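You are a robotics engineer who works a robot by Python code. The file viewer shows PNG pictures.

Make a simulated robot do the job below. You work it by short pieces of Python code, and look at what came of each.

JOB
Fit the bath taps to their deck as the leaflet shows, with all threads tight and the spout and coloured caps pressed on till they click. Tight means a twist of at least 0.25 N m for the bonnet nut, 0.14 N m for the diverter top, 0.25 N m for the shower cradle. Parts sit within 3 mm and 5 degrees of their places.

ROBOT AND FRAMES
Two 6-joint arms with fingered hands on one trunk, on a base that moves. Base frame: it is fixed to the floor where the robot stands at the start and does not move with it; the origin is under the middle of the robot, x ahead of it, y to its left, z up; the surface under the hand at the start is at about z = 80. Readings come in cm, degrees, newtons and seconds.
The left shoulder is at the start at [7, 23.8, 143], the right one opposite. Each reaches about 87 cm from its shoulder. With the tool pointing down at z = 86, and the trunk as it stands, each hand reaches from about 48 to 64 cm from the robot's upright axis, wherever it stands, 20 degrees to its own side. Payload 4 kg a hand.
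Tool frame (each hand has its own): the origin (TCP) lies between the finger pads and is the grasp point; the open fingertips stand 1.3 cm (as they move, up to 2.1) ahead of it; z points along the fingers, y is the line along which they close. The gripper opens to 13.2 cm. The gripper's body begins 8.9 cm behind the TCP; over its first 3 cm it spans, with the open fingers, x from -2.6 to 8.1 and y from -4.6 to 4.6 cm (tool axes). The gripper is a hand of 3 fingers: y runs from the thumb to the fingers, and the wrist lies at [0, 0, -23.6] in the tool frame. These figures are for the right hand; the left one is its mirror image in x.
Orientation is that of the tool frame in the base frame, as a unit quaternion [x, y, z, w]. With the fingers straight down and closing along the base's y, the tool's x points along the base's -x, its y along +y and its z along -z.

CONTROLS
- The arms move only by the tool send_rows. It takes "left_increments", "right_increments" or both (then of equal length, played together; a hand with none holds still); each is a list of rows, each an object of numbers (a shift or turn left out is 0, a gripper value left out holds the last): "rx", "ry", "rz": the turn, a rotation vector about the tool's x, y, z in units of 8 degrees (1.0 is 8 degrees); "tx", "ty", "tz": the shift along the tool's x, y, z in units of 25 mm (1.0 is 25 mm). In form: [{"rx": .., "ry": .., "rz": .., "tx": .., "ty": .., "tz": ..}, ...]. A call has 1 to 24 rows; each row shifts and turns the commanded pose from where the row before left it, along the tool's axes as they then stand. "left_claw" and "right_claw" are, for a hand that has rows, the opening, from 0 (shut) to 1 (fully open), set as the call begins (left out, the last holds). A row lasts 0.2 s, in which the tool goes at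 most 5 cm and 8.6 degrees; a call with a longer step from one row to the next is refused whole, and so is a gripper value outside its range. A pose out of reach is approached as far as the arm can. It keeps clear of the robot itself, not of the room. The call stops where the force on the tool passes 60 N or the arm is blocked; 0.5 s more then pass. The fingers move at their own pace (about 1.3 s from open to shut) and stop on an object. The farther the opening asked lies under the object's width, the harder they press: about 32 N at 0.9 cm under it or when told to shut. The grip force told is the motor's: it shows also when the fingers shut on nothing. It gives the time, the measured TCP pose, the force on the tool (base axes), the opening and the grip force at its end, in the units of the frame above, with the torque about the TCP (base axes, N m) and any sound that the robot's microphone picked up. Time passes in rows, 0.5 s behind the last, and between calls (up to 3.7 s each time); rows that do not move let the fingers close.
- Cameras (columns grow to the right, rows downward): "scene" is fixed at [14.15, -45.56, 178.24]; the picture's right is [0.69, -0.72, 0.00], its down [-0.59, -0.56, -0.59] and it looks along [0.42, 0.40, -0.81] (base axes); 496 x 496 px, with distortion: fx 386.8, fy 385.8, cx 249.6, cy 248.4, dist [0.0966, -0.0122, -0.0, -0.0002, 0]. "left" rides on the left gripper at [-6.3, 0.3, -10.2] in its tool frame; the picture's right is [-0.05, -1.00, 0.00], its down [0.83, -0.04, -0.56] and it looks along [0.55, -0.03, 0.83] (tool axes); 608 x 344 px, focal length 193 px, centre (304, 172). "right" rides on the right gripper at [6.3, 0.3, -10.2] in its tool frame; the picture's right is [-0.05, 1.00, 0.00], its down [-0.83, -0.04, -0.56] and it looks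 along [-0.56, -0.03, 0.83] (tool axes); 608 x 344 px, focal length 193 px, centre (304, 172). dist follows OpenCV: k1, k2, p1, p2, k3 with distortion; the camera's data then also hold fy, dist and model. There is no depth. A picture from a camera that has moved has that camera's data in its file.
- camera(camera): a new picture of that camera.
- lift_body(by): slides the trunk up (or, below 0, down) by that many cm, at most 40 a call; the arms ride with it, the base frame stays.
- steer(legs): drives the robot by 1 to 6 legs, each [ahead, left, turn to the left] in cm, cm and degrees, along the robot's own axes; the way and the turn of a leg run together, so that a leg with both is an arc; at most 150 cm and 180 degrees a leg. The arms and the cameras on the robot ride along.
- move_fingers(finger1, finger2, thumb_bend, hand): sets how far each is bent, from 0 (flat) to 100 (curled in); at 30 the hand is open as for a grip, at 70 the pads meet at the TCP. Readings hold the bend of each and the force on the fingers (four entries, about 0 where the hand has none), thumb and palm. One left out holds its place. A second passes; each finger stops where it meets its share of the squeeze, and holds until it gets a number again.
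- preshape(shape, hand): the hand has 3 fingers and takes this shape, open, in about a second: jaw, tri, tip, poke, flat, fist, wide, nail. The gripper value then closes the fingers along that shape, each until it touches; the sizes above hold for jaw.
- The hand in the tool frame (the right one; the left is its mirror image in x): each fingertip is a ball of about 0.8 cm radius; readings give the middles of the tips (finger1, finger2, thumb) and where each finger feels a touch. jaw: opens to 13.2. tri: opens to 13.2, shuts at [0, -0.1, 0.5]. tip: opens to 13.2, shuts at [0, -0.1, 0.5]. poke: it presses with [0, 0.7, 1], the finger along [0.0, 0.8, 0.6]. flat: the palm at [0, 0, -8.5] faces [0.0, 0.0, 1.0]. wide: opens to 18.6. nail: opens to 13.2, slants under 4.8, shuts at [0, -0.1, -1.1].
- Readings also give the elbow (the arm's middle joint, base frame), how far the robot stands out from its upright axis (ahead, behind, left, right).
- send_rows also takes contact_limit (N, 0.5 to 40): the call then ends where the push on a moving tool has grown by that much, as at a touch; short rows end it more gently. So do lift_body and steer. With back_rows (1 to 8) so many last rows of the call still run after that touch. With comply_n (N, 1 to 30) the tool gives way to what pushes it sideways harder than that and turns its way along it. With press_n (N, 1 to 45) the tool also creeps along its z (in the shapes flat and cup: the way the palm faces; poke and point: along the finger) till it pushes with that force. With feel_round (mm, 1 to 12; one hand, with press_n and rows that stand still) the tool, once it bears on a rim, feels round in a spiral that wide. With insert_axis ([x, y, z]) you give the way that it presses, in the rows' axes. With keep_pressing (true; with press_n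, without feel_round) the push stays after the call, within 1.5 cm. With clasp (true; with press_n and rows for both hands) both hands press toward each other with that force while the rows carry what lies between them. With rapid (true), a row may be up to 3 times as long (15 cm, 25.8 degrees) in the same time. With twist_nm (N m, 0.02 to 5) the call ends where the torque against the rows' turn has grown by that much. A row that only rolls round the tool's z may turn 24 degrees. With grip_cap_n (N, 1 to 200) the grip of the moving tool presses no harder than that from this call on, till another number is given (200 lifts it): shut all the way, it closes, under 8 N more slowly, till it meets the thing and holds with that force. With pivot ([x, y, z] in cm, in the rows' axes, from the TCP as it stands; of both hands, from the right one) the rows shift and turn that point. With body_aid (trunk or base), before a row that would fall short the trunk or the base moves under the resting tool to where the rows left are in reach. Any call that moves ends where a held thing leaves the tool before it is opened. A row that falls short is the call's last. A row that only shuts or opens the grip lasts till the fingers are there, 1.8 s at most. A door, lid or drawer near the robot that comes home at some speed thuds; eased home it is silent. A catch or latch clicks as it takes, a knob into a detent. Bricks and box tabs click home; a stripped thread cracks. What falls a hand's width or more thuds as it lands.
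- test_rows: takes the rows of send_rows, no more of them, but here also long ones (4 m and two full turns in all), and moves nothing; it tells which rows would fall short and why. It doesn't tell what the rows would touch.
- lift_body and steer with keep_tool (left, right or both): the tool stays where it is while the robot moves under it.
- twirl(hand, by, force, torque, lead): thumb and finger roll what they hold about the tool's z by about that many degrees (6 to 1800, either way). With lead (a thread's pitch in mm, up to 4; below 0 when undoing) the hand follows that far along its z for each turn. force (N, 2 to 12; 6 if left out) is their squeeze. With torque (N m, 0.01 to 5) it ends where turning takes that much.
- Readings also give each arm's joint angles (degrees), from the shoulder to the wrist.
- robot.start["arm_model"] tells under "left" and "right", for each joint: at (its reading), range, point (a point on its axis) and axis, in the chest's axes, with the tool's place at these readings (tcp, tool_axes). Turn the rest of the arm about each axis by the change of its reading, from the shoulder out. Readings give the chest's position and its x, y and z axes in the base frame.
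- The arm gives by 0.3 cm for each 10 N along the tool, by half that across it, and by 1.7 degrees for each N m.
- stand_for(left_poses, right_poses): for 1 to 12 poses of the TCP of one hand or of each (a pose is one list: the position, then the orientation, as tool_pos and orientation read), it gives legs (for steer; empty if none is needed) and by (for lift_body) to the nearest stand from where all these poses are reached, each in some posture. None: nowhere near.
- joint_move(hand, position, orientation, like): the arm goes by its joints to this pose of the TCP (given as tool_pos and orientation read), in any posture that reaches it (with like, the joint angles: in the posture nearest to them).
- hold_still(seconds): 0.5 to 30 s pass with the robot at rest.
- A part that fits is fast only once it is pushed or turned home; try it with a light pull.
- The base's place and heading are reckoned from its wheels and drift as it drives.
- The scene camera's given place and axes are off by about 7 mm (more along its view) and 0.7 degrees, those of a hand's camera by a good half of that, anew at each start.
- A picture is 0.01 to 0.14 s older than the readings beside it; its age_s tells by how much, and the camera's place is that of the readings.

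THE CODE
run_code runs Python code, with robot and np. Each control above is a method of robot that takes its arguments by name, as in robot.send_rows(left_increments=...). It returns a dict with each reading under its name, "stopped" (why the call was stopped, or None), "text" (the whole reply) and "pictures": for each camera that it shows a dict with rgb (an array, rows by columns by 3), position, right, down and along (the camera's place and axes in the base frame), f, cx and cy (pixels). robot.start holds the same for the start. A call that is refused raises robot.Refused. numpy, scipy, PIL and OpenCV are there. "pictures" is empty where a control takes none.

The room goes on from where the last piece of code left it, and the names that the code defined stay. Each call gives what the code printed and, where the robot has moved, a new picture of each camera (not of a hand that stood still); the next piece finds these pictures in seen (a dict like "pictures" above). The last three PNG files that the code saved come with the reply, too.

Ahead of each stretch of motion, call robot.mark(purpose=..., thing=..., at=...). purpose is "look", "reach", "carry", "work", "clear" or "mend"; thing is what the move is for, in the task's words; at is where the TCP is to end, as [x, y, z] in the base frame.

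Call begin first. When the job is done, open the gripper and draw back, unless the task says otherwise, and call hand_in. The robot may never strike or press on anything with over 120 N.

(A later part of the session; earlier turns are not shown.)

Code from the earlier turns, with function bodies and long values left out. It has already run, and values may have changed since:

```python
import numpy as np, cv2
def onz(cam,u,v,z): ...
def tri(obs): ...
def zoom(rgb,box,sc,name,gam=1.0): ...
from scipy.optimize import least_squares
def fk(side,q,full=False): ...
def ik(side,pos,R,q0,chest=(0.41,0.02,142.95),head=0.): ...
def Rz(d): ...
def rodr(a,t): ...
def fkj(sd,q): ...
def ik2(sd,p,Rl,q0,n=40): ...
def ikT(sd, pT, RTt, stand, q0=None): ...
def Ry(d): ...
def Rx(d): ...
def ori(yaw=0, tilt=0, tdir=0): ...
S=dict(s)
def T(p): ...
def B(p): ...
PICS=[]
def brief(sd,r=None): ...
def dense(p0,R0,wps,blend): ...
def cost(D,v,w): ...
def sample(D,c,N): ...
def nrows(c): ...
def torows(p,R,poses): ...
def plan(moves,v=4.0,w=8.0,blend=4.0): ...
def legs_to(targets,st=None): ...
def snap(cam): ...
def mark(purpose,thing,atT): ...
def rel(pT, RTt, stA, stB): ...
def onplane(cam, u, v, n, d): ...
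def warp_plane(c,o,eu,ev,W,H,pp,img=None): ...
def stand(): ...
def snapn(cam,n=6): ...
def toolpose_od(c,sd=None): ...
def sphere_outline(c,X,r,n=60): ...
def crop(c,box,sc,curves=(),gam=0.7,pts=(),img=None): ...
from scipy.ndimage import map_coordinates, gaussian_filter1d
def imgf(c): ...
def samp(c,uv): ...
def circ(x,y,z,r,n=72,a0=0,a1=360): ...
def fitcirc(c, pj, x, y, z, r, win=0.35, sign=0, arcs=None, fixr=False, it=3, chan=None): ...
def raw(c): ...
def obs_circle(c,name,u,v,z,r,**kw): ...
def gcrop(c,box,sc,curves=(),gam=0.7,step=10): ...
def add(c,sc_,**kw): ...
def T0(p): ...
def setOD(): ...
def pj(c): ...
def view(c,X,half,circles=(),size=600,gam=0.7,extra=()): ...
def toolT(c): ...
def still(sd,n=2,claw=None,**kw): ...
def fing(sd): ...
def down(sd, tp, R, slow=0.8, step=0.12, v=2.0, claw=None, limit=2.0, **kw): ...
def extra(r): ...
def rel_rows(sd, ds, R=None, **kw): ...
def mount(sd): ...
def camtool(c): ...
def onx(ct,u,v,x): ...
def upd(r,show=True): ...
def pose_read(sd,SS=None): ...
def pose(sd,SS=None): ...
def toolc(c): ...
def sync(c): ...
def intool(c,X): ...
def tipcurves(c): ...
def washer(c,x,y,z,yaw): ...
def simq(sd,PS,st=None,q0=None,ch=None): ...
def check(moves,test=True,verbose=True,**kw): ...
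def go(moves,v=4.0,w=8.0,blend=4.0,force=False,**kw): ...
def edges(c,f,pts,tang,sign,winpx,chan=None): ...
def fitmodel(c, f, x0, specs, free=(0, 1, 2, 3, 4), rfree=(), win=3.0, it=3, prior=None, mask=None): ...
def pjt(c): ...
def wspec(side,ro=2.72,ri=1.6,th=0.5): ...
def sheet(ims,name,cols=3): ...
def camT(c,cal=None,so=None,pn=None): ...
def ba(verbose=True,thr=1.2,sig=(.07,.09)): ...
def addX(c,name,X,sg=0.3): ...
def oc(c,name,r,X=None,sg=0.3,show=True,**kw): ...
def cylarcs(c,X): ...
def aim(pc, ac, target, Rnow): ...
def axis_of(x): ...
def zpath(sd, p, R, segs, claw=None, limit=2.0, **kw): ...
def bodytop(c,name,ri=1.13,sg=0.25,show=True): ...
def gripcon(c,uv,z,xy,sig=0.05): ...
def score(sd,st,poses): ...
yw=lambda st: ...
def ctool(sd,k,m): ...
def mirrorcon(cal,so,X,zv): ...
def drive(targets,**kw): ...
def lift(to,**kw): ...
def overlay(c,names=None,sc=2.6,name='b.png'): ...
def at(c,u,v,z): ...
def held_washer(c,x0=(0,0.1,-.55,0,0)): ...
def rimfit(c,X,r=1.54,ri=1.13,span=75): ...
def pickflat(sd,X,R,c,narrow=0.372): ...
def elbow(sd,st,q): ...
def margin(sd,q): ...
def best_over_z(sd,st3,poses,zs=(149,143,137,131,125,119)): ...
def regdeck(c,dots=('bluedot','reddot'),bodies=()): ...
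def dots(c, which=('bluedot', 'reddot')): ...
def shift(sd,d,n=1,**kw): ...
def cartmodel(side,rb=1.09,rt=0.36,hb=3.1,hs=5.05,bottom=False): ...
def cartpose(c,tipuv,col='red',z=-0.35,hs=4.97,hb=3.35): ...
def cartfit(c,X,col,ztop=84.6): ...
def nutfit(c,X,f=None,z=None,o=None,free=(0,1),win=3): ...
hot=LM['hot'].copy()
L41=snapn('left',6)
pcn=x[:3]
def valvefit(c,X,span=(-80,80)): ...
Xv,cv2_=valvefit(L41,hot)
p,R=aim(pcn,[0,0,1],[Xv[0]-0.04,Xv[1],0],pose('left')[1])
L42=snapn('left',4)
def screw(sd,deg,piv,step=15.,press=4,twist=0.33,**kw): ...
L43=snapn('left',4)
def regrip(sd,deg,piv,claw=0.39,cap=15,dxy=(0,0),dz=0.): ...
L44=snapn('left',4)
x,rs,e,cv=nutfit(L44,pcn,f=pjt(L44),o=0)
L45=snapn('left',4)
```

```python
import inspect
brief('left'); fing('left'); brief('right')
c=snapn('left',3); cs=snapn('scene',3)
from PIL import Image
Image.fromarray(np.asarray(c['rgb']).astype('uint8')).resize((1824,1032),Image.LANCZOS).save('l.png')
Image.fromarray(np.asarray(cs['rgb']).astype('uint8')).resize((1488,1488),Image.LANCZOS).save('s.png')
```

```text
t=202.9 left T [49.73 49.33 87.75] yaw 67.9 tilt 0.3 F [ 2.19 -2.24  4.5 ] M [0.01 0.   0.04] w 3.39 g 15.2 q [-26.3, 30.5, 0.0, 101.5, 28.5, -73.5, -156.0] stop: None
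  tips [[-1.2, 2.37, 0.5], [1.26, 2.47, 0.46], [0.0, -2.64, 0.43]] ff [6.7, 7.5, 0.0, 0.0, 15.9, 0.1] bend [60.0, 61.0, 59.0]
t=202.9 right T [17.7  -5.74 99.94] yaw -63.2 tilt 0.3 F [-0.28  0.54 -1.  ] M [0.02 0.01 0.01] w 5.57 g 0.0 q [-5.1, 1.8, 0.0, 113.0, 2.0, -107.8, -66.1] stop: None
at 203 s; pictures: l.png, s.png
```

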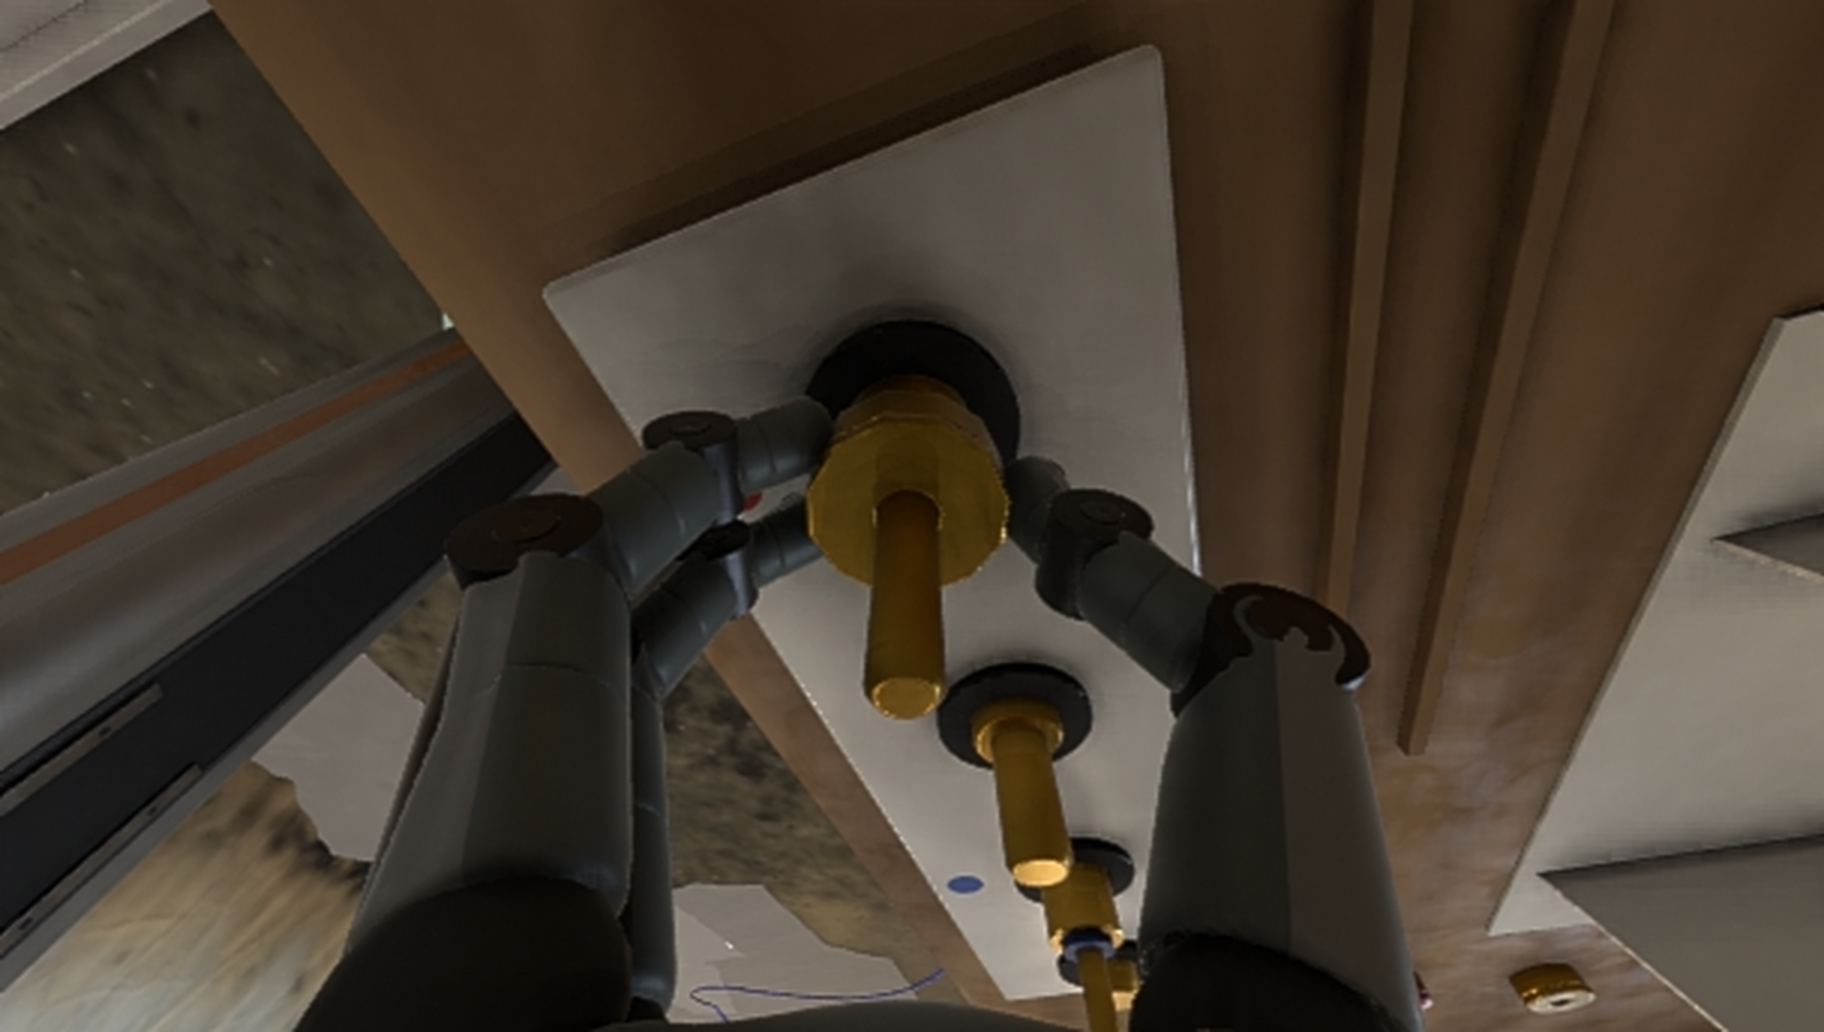

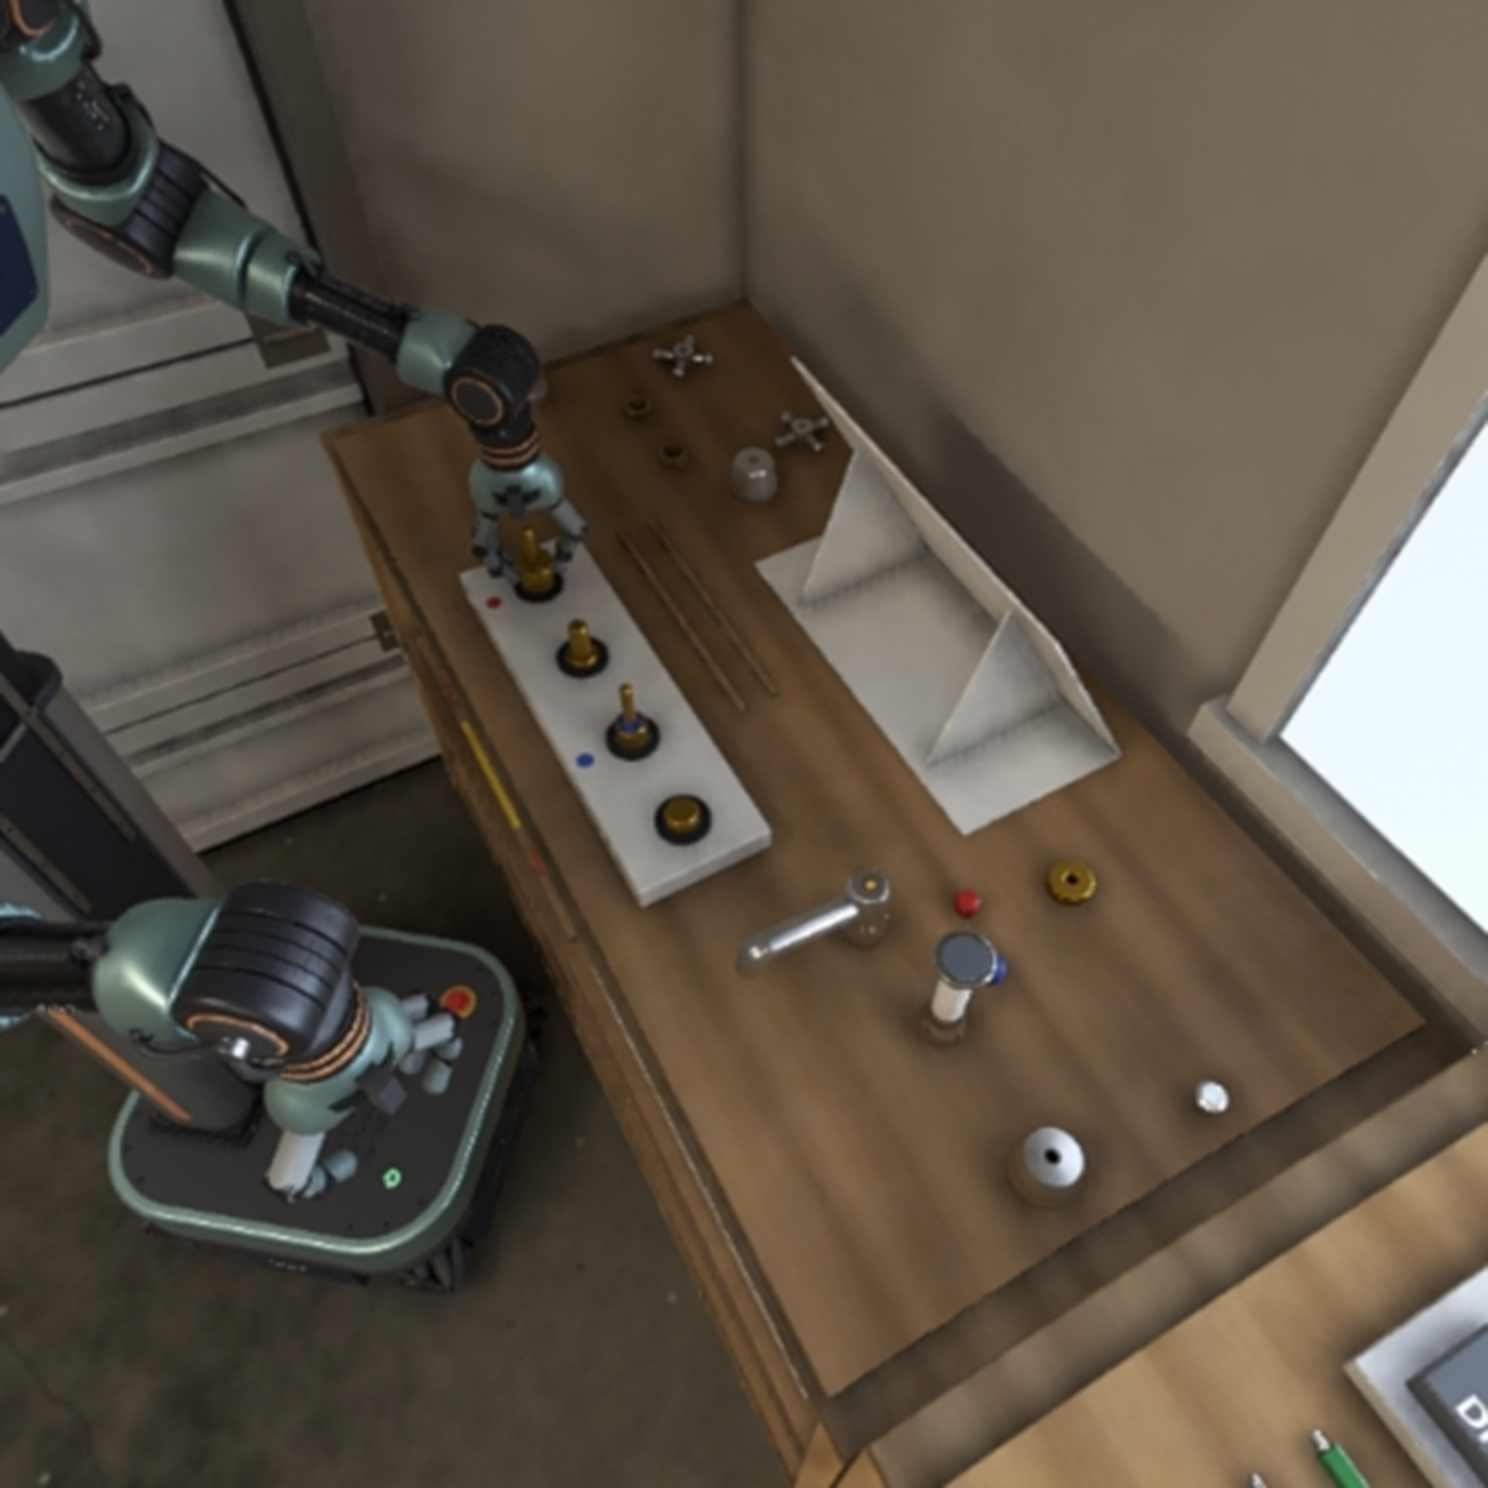

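```python
for z in (-0.1,-0.3):
    x,rs,e,cv=nutfit(c,[0,0.12,z],f=pjt(c),o=0,free=(0,1,2))
    print(x,rs,e)
print(intool(c,[49.56,49.47,88.0]))
print(toolc(c)[0],pose('left')[0])
Image.fromarray(crop(c,(250,100,360,250),7,cv)).save('l.png')
```

```text
[14.43 -0.32 21.38  0.    0.  ] [2.02 6.62] 0.14417415065950664
[ -6.38   0.3  -10.1    0.     0.  ] [0.01 0.02] 0.1545071526326638
[ 0.05  0.25 -0.15]
[49.81 49.42 87.85] [49.73 49.33 87.75]
at 203 s; pictures: l.png
```

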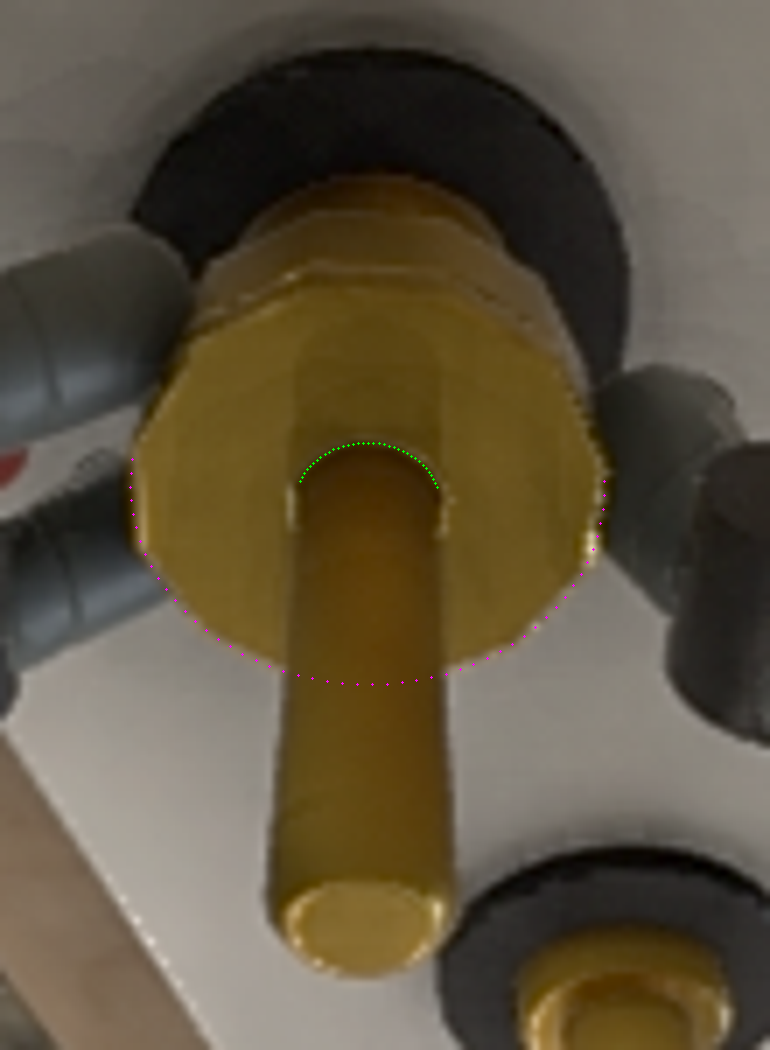

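```python
sp_=[(0.63,0,[(110,250)],1,(1,1,0)),(2.02,0,[(-100,100)],-1,(1,1,-2))]
x,rs,e,cv=fitmodel(c,pjt(c),[0,0.15,-0.25,0,0],sp_,free=(0,1,2),win=3); print(x,rs,e)
piv=(0.03,0.17)
mark('work','bonnet nut',[49.56,49.47,87.8])
r=regrip('left',300,piv,dz=0.2)
c=snapn('left',3)
x,rs,e,cv=fitmodel(c,pjt(c),[0,0.15,-0.05,0,0],sp_,free=(0,1,2),win=3); print(x,rs,e, intool(c,[49.56,49.47,88.0]))
```

```text
[-0.05  0.11 -0.54  0.    0.  ] [0.63 2.02] 0.15443882901389439
t=207.3 left T [49.51 49.34 87.94] yaw 8.1 tilt 0.2 F [-0.19 -0.06  0.  ] M [-0.02  0.    0.  ] w 5.15 g 0.1 q [-26.6, 30.3, 0.0, 102.1, 28.0, -73.7, 144.6] stop: None
t=209.1 left T [49.52 49.35 87.92] yaw 8.0 tilt 0.3 F [-0.22  0.35  0.2 ] M [ 0.02 -0.02  0.01] w 3.4 g 10.7 q [-26.7, 30.4, 0.0, 102.1, 28.0, -73.6, 144.4] stop: None
  > left_touch: [[-0.86, 1.87, 0.47], [0.88, 1.81, 0.52], [0.03, -2.0, 0.35]]
  tips [[-1.22, 2.46, 0.48], [1.14, 2.23, 0.48], [0.0, -2.76, 0.48]] ff [5.0, 4.5, 0.0, 0.0, 9.3, 0.0] bend [60.0, 61.0, 59.0]
[-0.18  0.05 -0.4   0.    0.  ] [0.63 2.02] 0.1404701145869413 [-0.1   0.01 -0.17]
at 209 s; pictures: scene, left
```

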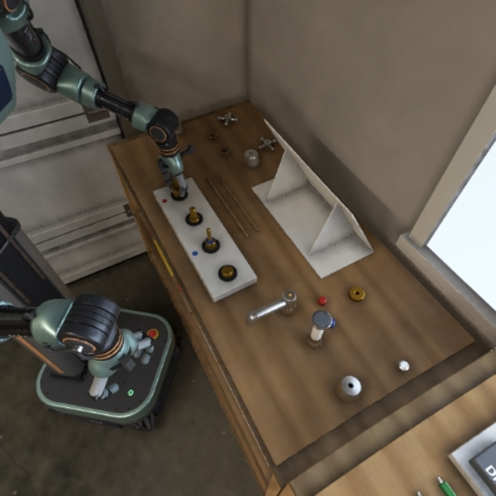

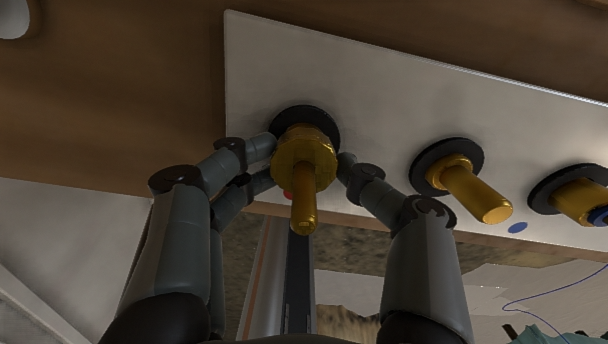

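```python
piv=(-0.13,0.04)
r=screw('left',300,piv,step=12.5); fing('left')
c=snapn('left',3)
x,rs,e,cv=fitmodel(c,pjt(c),[piv[0],piv[1],-0.4,0,0],sp_,free=(0,1,2),win=3); print(x,rs,e, intool(c,[49.56,49.47,88.0]))
```

```text
t=214.2 left T [49.5  49.29 87.7 ] yaw 68.0 tilt 0.4 F [-0.23 -0.6   3.6 ] M [-0.05  0.02  0.05] w 3.4 g 15.5 q [-26.2, 30.1, 0.0, 101.4, 28.1, -73.5, -156.1] stop: None
  > left_touch: [[-0.88, 1.9, 0.52], [0.88, 1.79, 0.45], [-0.03, -1.96, 0.39]]
  turned 300, sank 0.22
  tips [[-1.22, 2.46, 0.48], [1.19, 2.22, 0.45], [0.03, -2.62, 0.4]] ff [7.7, 7.7, 0.0, 0.1, 14.4, 0.1] bend [60.0, 61.0, 59.0]
[-0.17  0.06 -0.53  0.    0.  ] [0.63 2.02] 0.14429448797190292 [-0.13  0.11 -0.31]
at 214 s; pictures: scene, left
```

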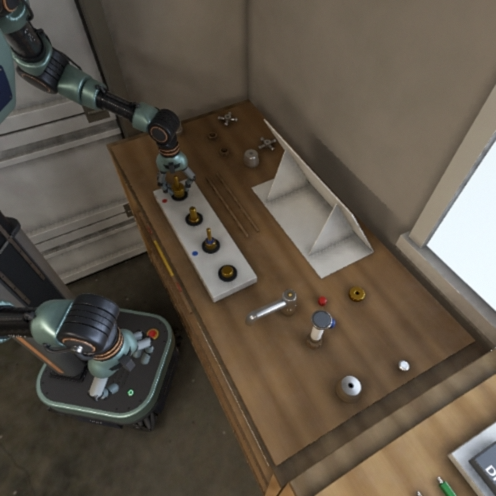

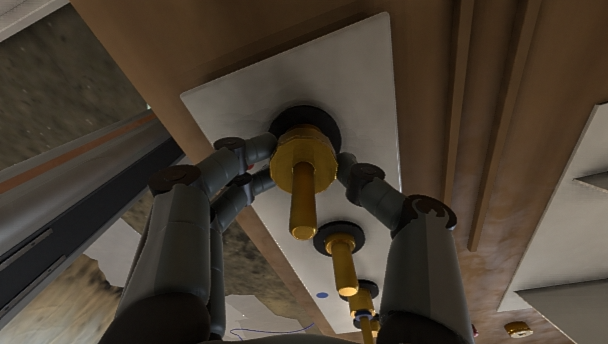

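```python
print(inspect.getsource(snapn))
pics={k:v for k,v in globals().items() if isinstance(v,dict) and 'rgb' in v and v.get('cam')=='left'}
print({k:(v['id'],toolc(v)[0].round(2)) for k,v in pics.items()})
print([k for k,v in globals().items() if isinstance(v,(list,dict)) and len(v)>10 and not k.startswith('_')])
Image.fromarray(crop(c,(250,100,360,250),7,cv)).save('l.png')
```

```text
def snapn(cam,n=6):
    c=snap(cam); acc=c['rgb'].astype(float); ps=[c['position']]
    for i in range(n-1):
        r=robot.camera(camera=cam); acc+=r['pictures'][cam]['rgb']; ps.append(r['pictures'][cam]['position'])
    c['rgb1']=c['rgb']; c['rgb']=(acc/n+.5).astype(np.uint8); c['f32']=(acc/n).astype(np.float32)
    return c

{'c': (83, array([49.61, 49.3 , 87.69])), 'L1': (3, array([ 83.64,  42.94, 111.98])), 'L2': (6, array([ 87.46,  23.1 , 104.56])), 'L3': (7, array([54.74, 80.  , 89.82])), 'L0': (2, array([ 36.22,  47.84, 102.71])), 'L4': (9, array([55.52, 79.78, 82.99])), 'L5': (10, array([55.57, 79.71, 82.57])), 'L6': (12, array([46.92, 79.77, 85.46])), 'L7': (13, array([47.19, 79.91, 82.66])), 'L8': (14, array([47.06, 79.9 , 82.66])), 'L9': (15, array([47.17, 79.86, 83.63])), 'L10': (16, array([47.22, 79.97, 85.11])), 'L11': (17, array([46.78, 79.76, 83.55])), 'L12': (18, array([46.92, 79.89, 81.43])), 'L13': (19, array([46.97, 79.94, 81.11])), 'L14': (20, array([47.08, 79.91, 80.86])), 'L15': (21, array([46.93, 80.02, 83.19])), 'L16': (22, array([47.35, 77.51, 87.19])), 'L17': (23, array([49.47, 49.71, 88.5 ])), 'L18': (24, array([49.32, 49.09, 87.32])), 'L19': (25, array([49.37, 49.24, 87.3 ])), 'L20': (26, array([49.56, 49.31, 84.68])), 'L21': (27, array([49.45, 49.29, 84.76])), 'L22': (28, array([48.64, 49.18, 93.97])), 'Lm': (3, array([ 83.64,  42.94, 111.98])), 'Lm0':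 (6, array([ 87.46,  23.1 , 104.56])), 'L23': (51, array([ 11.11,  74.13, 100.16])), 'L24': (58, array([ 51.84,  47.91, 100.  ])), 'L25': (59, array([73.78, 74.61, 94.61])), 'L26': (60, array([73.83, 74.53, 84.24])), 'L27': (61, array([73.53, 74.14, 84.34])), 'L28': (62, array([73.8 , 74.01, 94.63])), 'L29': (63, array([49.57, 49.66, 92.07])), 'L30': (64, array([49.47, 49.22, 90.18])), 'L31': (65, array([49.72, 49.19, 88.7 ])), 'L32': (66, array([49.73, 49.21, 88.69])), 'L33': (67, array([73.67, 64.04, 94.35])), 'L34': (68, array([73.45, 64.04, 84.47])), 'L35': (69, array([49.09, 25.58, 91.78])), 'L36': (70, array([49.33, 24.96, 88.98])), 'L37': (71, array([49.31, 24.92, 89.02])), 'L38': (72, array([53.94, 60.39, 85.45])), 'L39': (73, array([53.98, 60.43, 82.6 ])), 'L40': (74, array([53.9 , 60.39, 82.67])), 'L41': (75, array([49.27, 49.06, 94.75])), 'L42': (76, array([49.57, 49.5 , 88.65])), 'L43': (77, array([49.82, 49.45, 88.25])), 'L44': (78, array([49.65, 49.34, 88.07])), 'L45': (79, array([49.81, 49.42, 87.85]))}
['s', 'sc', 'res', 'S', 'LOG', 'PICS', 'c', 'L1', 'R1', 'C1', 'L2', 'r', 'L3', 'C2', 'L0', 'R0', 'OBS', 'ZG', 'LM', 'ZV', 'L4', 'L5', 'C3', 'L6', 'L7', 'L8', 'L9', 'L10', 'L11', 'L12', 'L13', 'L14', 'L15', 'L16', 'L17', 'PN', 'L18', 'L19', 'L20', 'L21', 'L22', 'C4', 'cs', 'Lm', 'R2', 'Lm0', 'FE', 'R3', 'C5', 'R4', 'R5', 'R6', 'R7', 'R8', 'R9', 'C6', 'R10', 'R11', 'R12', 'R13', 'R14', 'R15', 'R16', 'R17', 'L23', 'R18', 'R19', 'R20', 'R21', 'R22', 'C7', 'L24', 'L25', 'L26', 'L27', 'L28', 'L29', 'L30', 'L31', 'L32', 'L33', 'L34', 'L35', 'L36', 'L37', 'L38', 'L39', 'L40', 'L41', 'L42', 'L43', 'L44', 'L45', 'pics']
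at 214 s; pictures: l.png
```

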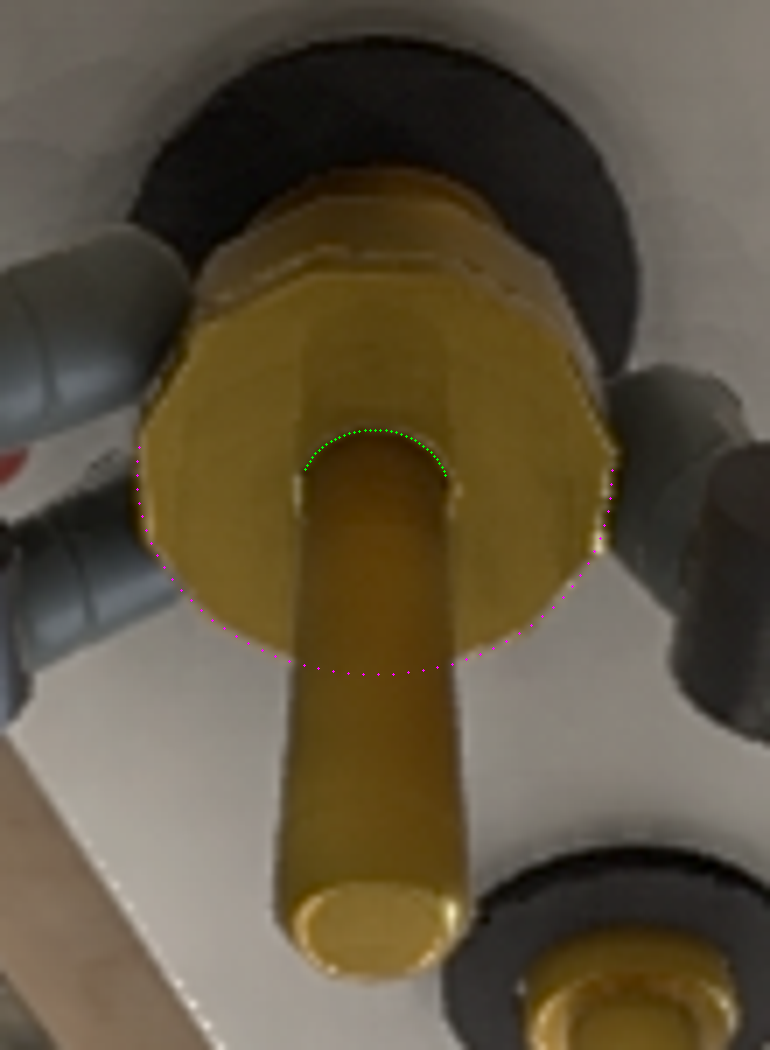

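```python
L46=c
def nutheight(c,o=0,show=None,z0=-0.4,ztip=None):
    f=pjt(c)
    Xt=intool(c,[49.56,49.47,88.2]) if z0 is None else None
    sp2=[(0.63,0,[(o+110,o+250)],1,(1,1,0)),(2.02,0,[(o-100,o+100)],-1,(1,1,-2))]
    x,rs,e,cv=fitmodel(c,f,[-0.1*(1 if o==0 else -1),0.1,z0,0,0],sp2,free=(0,1,2),win=4)
    # silhouette of the stem's far tip edge, and the washer's near edge, with the axis shared
    return x,cv
def rowedge(c,u0,u1,v0,v1,ch,sign):
    im=imgf(c)[v0:v1,u0:u1].mean(1)@np.array(ch,float); g=sign*gaussian_filter1d(im,0.8,order=1); j=g[1:-1].argmax()+1
    return v0+j+0.5+0.5*(g[j-1]-g[j+1])/(g[j-1]-2*g[j]+g[j+1])
ims=[]
for k in ['L42','L43','L44','L45','L46']:
    cc=globals()[k]; ims.append(gcrop(cc,(260,90,350,250),5))
sheet(ims,'l.png',5)
```

```text
at 214 s; pictures: l.png
```

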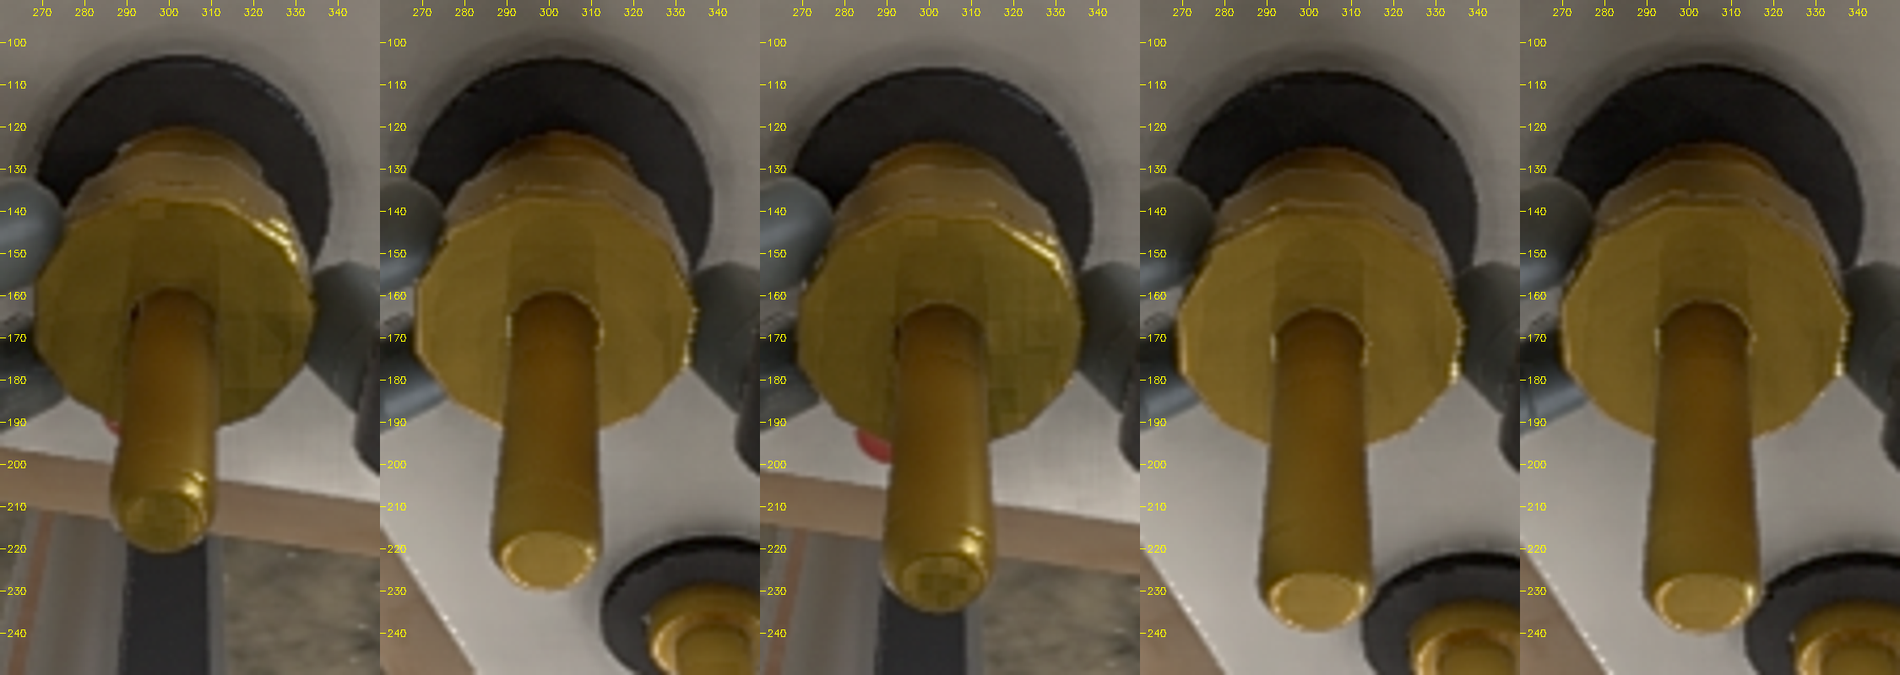

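```python
from scipy.optimize import brentq
def nh(c,uw,uh,ut,vw,vh,vt,o=0):
    f=pjt(c); sg=1 if o==0 else -1
    a=rowedge(c,uw-2,uw+3,vw-5,vw+6,(1,1,1),-1); b=rowedge(c,uh-1,uh+2,vh-4,vh+5,(1,1,0),-1); d=rowedge(c,ut-1,ut+2,vt-4,vt+5,(0,0,1),1)
    def res(p):
        x,h,zn=p
        return [f(np.array([[x-sg*2.74,.1,h-84.3]]))[0,1]-a,f(np.array([[x-sg*.63,.1,h-zn]]))[0,1]-b,f(np.array([[x+sg*.5,.1,h-92.6]]))[0,1]-d]
    o_=least_squares(res,[0,88,88.3]); print(np.round([a,b,d],1),o_.x.round(2)); return o_.x
nh(L42,304,301,298,104,159,221); nh(L43,303,301,299,104,159,230); nh(L44,303,302,302,106,162,235); nh(L45,303,302,301,107,163,240); nh(L46,304,303,303,105,161,240)
```

```text
[103.1 158.2 219.2] [-0.14 88.7  88.8 ]
[103.5 159.2 229.8] [-0.29 87.96 88.44]
[106.1 162.1 233.4] [-0.13 87.9  88.44]
[106.7 163.3 239.7] [-0.19 87.53 88.3 ]
[105.2 161.4 240.2] [-0.32 87.41 88.19]
at 214 s; pictures: none, as the robot has not moved
```

```python
r=regrip('left',300,(-0.15,0.06),dz=0.2)
c=snapn('left',3)
x,rs,e,cv=fitmodel(c,pjt(c),[-0.1,0.05,-0.3,0,0],sp_,free=(0,1,2),win=3); print(x,rs,e)
piv=(float(np.clip(x[0]+0.03,-.3,.3)),float(np.clip(x[1],-.3,.3)))
r=screw('left',300,piv,step=12.5); fing('left')
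L47=c=snapn('left',3)
Image.fromarray(gcrop(c,(250,90,360,250),6)).save('l.png')
```

```text
t=218.6 left T [49.5  49.41 87.84] yaw 8.2 tilt 0.2 F [ 0.28 -0.22  0.2 ] M [ 0.03 -0.04  0.03] w 5.17 g 0.0 q [-26.4, 30.2, 0.0, 101.7, 28.0, -73.6, 144.5] stop: None
t=220.1 left T [49.49 49.37 87.82] yaw 7.9 tilt 0.2 F [ 0.12 -1.01  0.1 ] M [0.   0.   0.01] w 3.37 g 10.5 q [-26.4, 30.1, 0.0, 101.7, 28.0, -73.6, 144.2] stop: None
  > left_touch: [[-0.85, 1.99, 0.5], [0.79, 1.78, 0.42], [-0.02, -2.0, 0.39]]
  tips [[-1.17, 2.55, 0.43], [1.19, 2.31, 0.48], [0.07, -2.59, 0.35]] ff [4.6, 3.9, 0.1, 0.0, 9.5, 0.1] bend [60.0, 61.0, 59.0]
[-0.18  0.08 -0.45  0.    0.  ] [0.63 2.02] 0.16621787223779919
t=225.3 left T [49.52 48.93 87.6 ] yaw 68.0 tilt 0.1 F [-0.45 -6.45  1.7 ] M [-0.02  0.05  0.21] w 3.2 g 15.2 q [-25.7, 29.4, 0.0, 100.9, 27.7, -73.8, -156.2] stop: None
  > left_touch: [[-0.96, 2.0, 0.56], [0.84, 1.71, 0.51], [-0.21, -1.99, 0.36]]
  turned 300, sank 0.22
  tips [[-1.2, 2.45, 0.62], [1.09, 2.0, 0.48], [0.07, -2.59, 0.35]] ff [7.7, 8.9, 0.0, 0.1, 12.2, 0.0] bend [59.0, 63.0, 60.0]
at 225 s; pictures: scene, l.png
```

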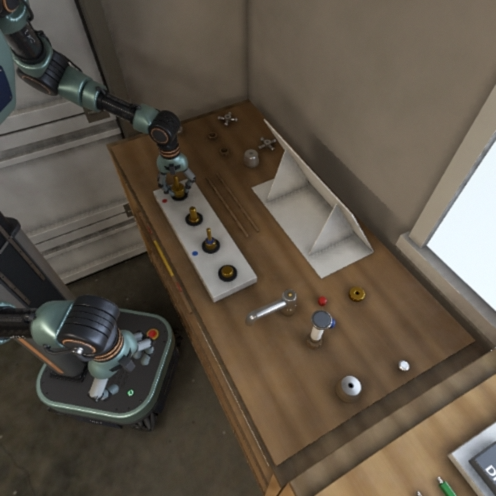

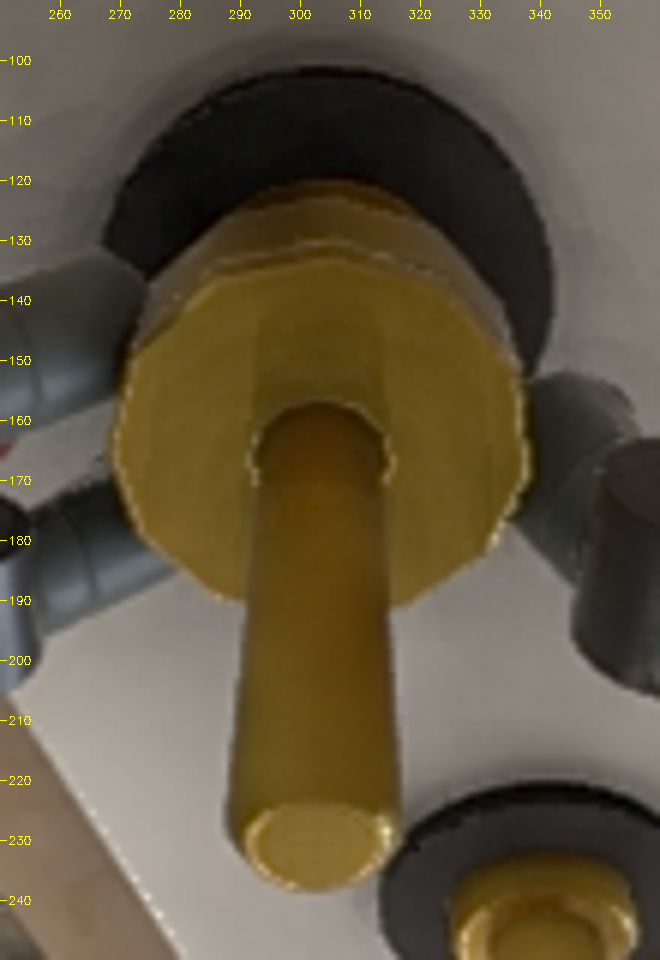

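```python
print(type(PICS),len(PICS))
ks=list(PICS.keys())[-3:] if isinstance(PICS,dict) else None
P3=[PICS[k] for k in ks] if ks else PICS[-3:]
print([(p['id'],p['cam']) for p in P3])
sheet([gcrop(p,(255,90,355,250),6) for p in P3],'l.png',3)
nh(L47,305,303,302,101,157,238)
print(S['left_moment'],S['left_contact_force'], intool(L47,[49.56,49.47,88.1]))
x,rs,e,cv=fitmodel(L47,pjt(L47),[-0.3,0.05,-0.5,0,0],sp_,free=(0,1,2),win=4); print(x,rs,e)
```

```text
<class 'list'> 86
[(83, 'left'), (84, 'left'), (85, 'left')]
[101.1 157.  238.7] [-0.62 87.25 88.06]
[0.0, 0.05, 0.21] [-2.4, -6.0, 1.7] [-0.46  0.25 -0.6 ]
[-0.54  0.08 -0.66  0.    0.  ] [0.63 2.02] 0.12091922090563029
at 225 s; pictures: l.png
```

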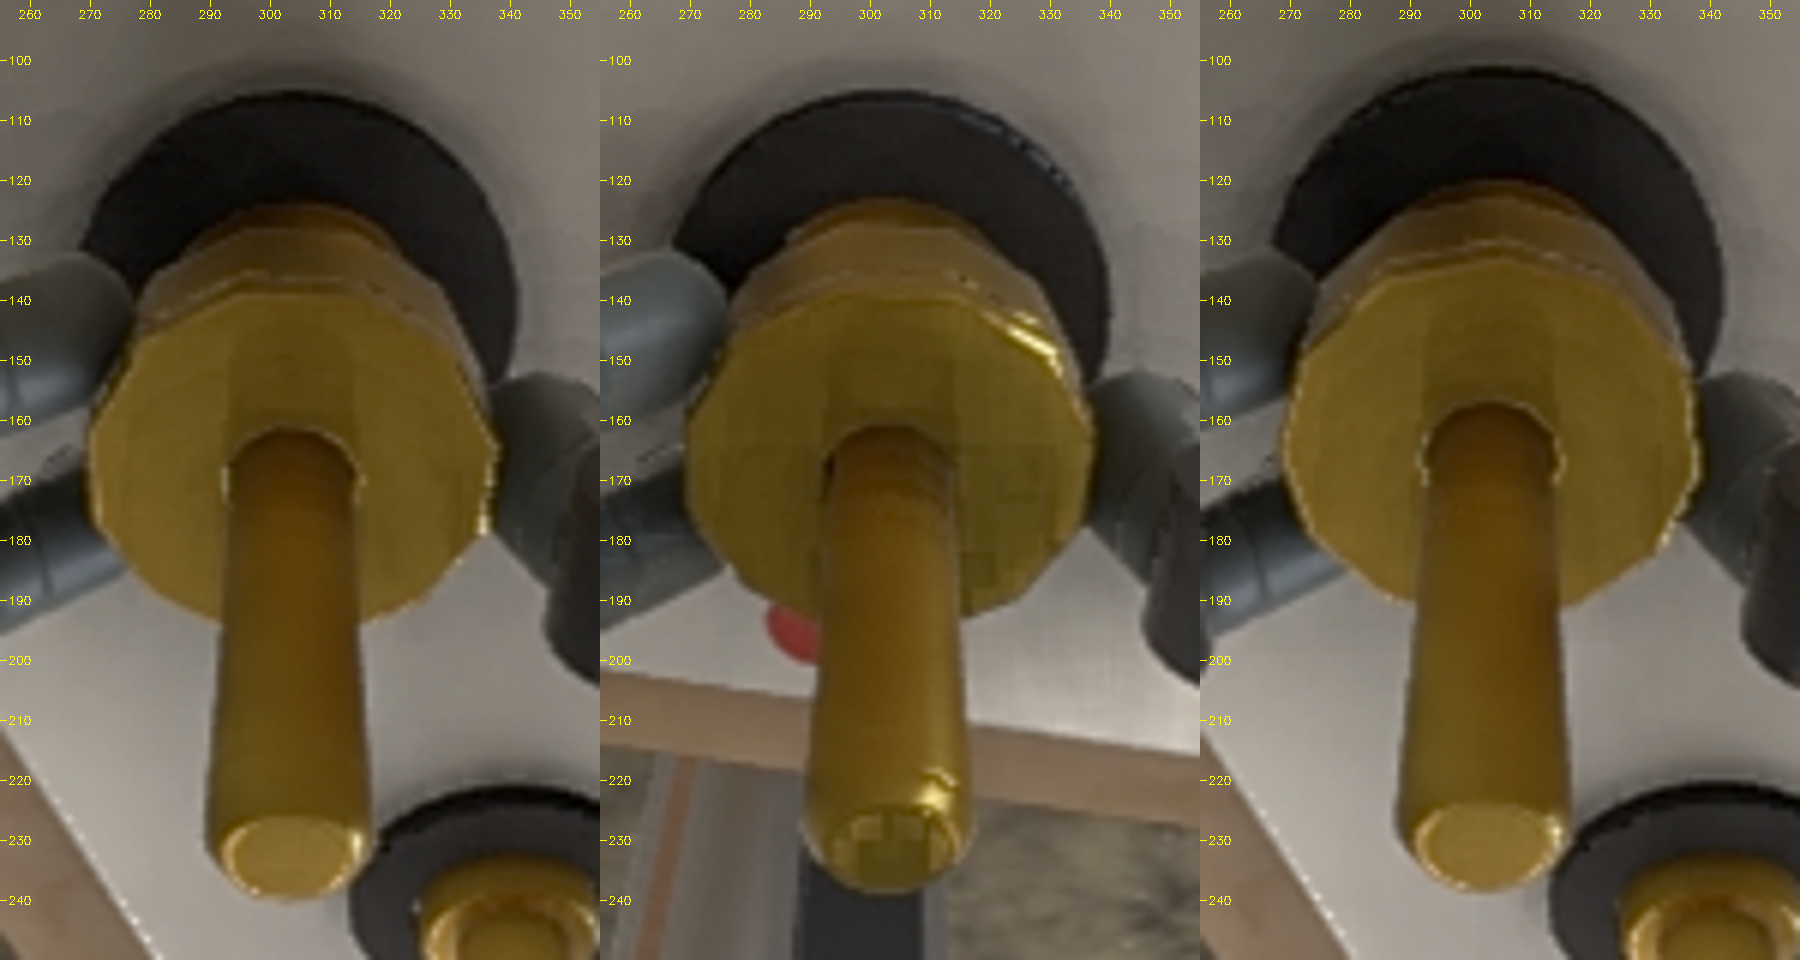

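```python
R=pose('left')[1]; d=R@np.array([-0.5,0.0,0]); print(d)
r=regrip('left',90,(0,0.05),cap=32,dxy=(d[0],d[1]),dz=0.2)
r=still('left',2); fing('left')
L48=c=snapn('left',3)
x,rs,e,cv=fitmodel(c,pjt(c),[0,0.05,-0.3,0,0],sp_,free=(0,1,2),win=4); print(x,rs,e)
Image.fromarray(gcrop(c,(250,90,360,250),6,cv)).save('l.png')
```

```text
[ 0.19  0.46 -0.  ]
t=228.3 left T [49.93 49.87 87.68] yaw 158.2 tilt 0.1 F [0.32 0.63 0.9 ] M [ 0.01 -0.01  0.  ] w 5.15 g 0.0 q [-26.5, 31.1, 0.0, 100.9, 29.0, -72.8, -65.8] stop: None
t=229.6 left T [49.91 49.79 87.57] yaw 158.1 tilt 0.2 F [-0.1  -0.98  0.4 ] M [-0.07  0.05 -0.07] w 3.45 g 32.2 q [-26.5, 31.0, 0.0, 100.8, 29.0, -72.7, -66.1] stop: None
  > left_touch: [[-0.96, 2.28, 0.49], [0.9, 2.17, 0.46], [0.03, -1.66, 0.23]]
  tips [[-1.2, 2.79, 0.5], [1.15, 2.56, 0.49], [-0.02, -2.25, 0.29]] ff [13.6, 13.4, 0.1, 0.0, 25.7, 0.0] bend [58.0, 58.0, 61.0]
t=230.1 left T [49.92 49.79 87.56] yaw 158.0 tilt 0.3 F [ 0.66 -0.73  0.  ] M [-0.05  0.02 -0.01] w 3.46 g 31.5 q [-26.5, 31.0, 0.0, 100.8, 29.1, -72.7, -66.2] stop: None
  > left_touch: [[-1.01, 2.28, 0.51], [0.96, 2.19, 0.5], [0.01, -1.73, 0.28]]
  tips [[-1.21, 2.75, 0.5], [1.15, 2.56, 0.49], [-0.02, -2.25, 0.29]] ff [15.2, 14.9, 0.0, 0.0, 28.4, 0.0] bend [58.0, 58.0, 61.0]
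[-0.1   0.49 -0.65  0.    0.  ] [0.63 2.02] 0.19006730336264607
at 230 s; pictures: scene, left, l.png
```

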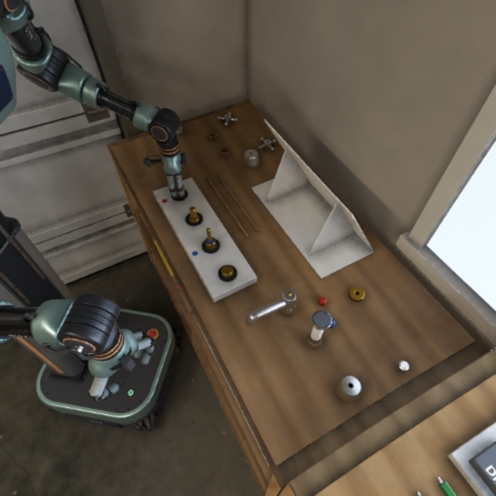

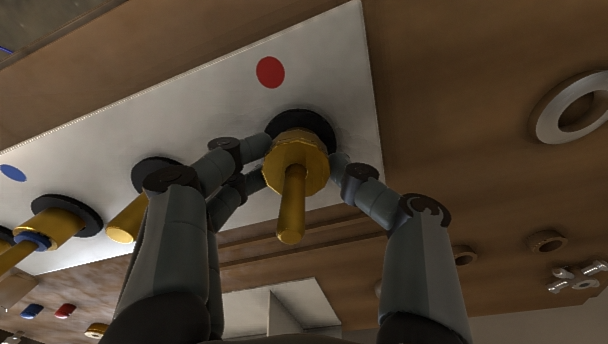

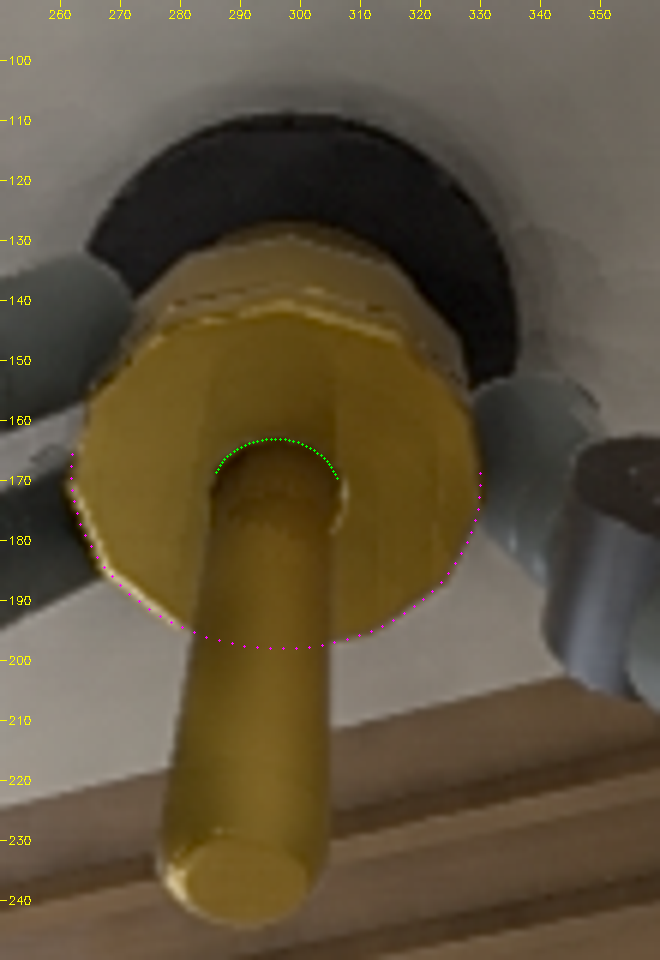

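```python
r=screw('left',72,(-0.1,0.45),step=3.,press=None,twist=0.32); fing('left')
print(r['text'])
L49=c=snapn('left',3)
x,rs,e,cv=fitmodel(c,pjt(c),[-0.1,0.45,-0.6,0,0],sp_,free=(0,1,2),win=4); print(x,rs,e)
sheet([gcrop(p,(250,90,350,250),6) for p in (L48,L49)],'l.png',2)
```

```text
t=232.1 left T [50.02 49.49 87.56] yaw 144.8 tilt 0.6 F [ 0.16 -2.78  0.1 ] M [0.01 0.03 0.17] w 3.42 g 31.4 q [-26.0, 30.9, 0.0, 100.4, 29.2, -72.6, -79.7] stop: stopped in row 6 (left hand): the torque grew by the amount asked; the commanded pose is now the measured one
  > left_touch: [[-0.92, 2.41, 0.54], [0.85, 2.09, 0.52], [-0.02, -1.61, 0.28]]
  turned 14, sank 0.00
  tips [[-1.2, 2.81, 0.54], [1.21, 2.49, 0.49], [-0.02, -2.25, 0.29]] ff [17.1, 18.2, 0.0, 0.1, 28.7, 0.0] bend [58.0, 60.0, 61.0]
time: 232.1
left_tool_pos: [62.35, 32.15, 87.56]
left_orientation: [0.895, -0.447, 0.0, 0.005]
left_contact_force: [-0.7, -2.7, 0.1]
left_moment: [0.02, 0.03, 0.17]
left_gripper_width: 3.42
left_finger_force: 31.4
left_shape: tip
left_bend: [58.0, 60.0, 61.0]
left_finger forces: [17.1, 18.2, 0.0, 0.1, 28.7, 0.0]
left_fingertips: [[-1.2, 2.81, 0.54], [1.21, 2.49, 0.49], [-0.02, -2.25, 0.29]]
left_touch: [[-0.92, 2.41, 0.54], [0.85, 2.09, 0.52], [-0.02, -1.61, 0.28]]
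left_joint angles: [-26.0, 30.9, 0.0, 100.4, 29.2, -72.6, -79.7]
left_elbow: [48.12, 58.27, 123.09]
right_tool_pos: [14.63, -10.34, 99.89]
right_orientation: [0.651, 0.759, 0.002, 0.0]
right_contact_force: [0.5, -0.6, 0.8]
right_moment: [0.03, 0.01, -0.03]
right_gripper_width: 5.57
right_finger_force: 0.0
right_shape: nail
right_bend: [54.0, 55.0, 42.0]
right_finger forces: [0.1, 0.1, 0.0, 0.0, 0.0, 0.0]
right_fingertips: [[1.16, 3.65, -0.54], [-1.22, 3.64, -0.48], [-0.07, -3.76, -0.64]]
right_joint angles: [-5.2, 1.8, 0.0, 113.1, 2.0, -107.8, -66.1]
right_elbow: [-2.0, 15.55, 116.7]
left joints allow a turn about the tool's z of: [90.0, -250.0]
trunk travel left (down, up): [-93.5, 0.5]
robot x, y, heading: [15.29, 34.77, -58.2]
stands out: [43.1, 25.0, 47.0, 32.1]
chest position: [15.28, 34.73, 148.99]
chest axes: [[0.5301, -0.8479, -0.0012], [0.8479, 0.5301, -0.0005], [0.001, -0.0008, 1.0]]
stops so far: 1
stopped in row 6 (left hand): the torque grew by the amount asked; the commanded pose is now the measured one
[-0.24  0.45 -0.6   0.    0.  ] [0.63 2.02] 0.18923434342904383
at 232 s; pictures: scene, left, l.png
```

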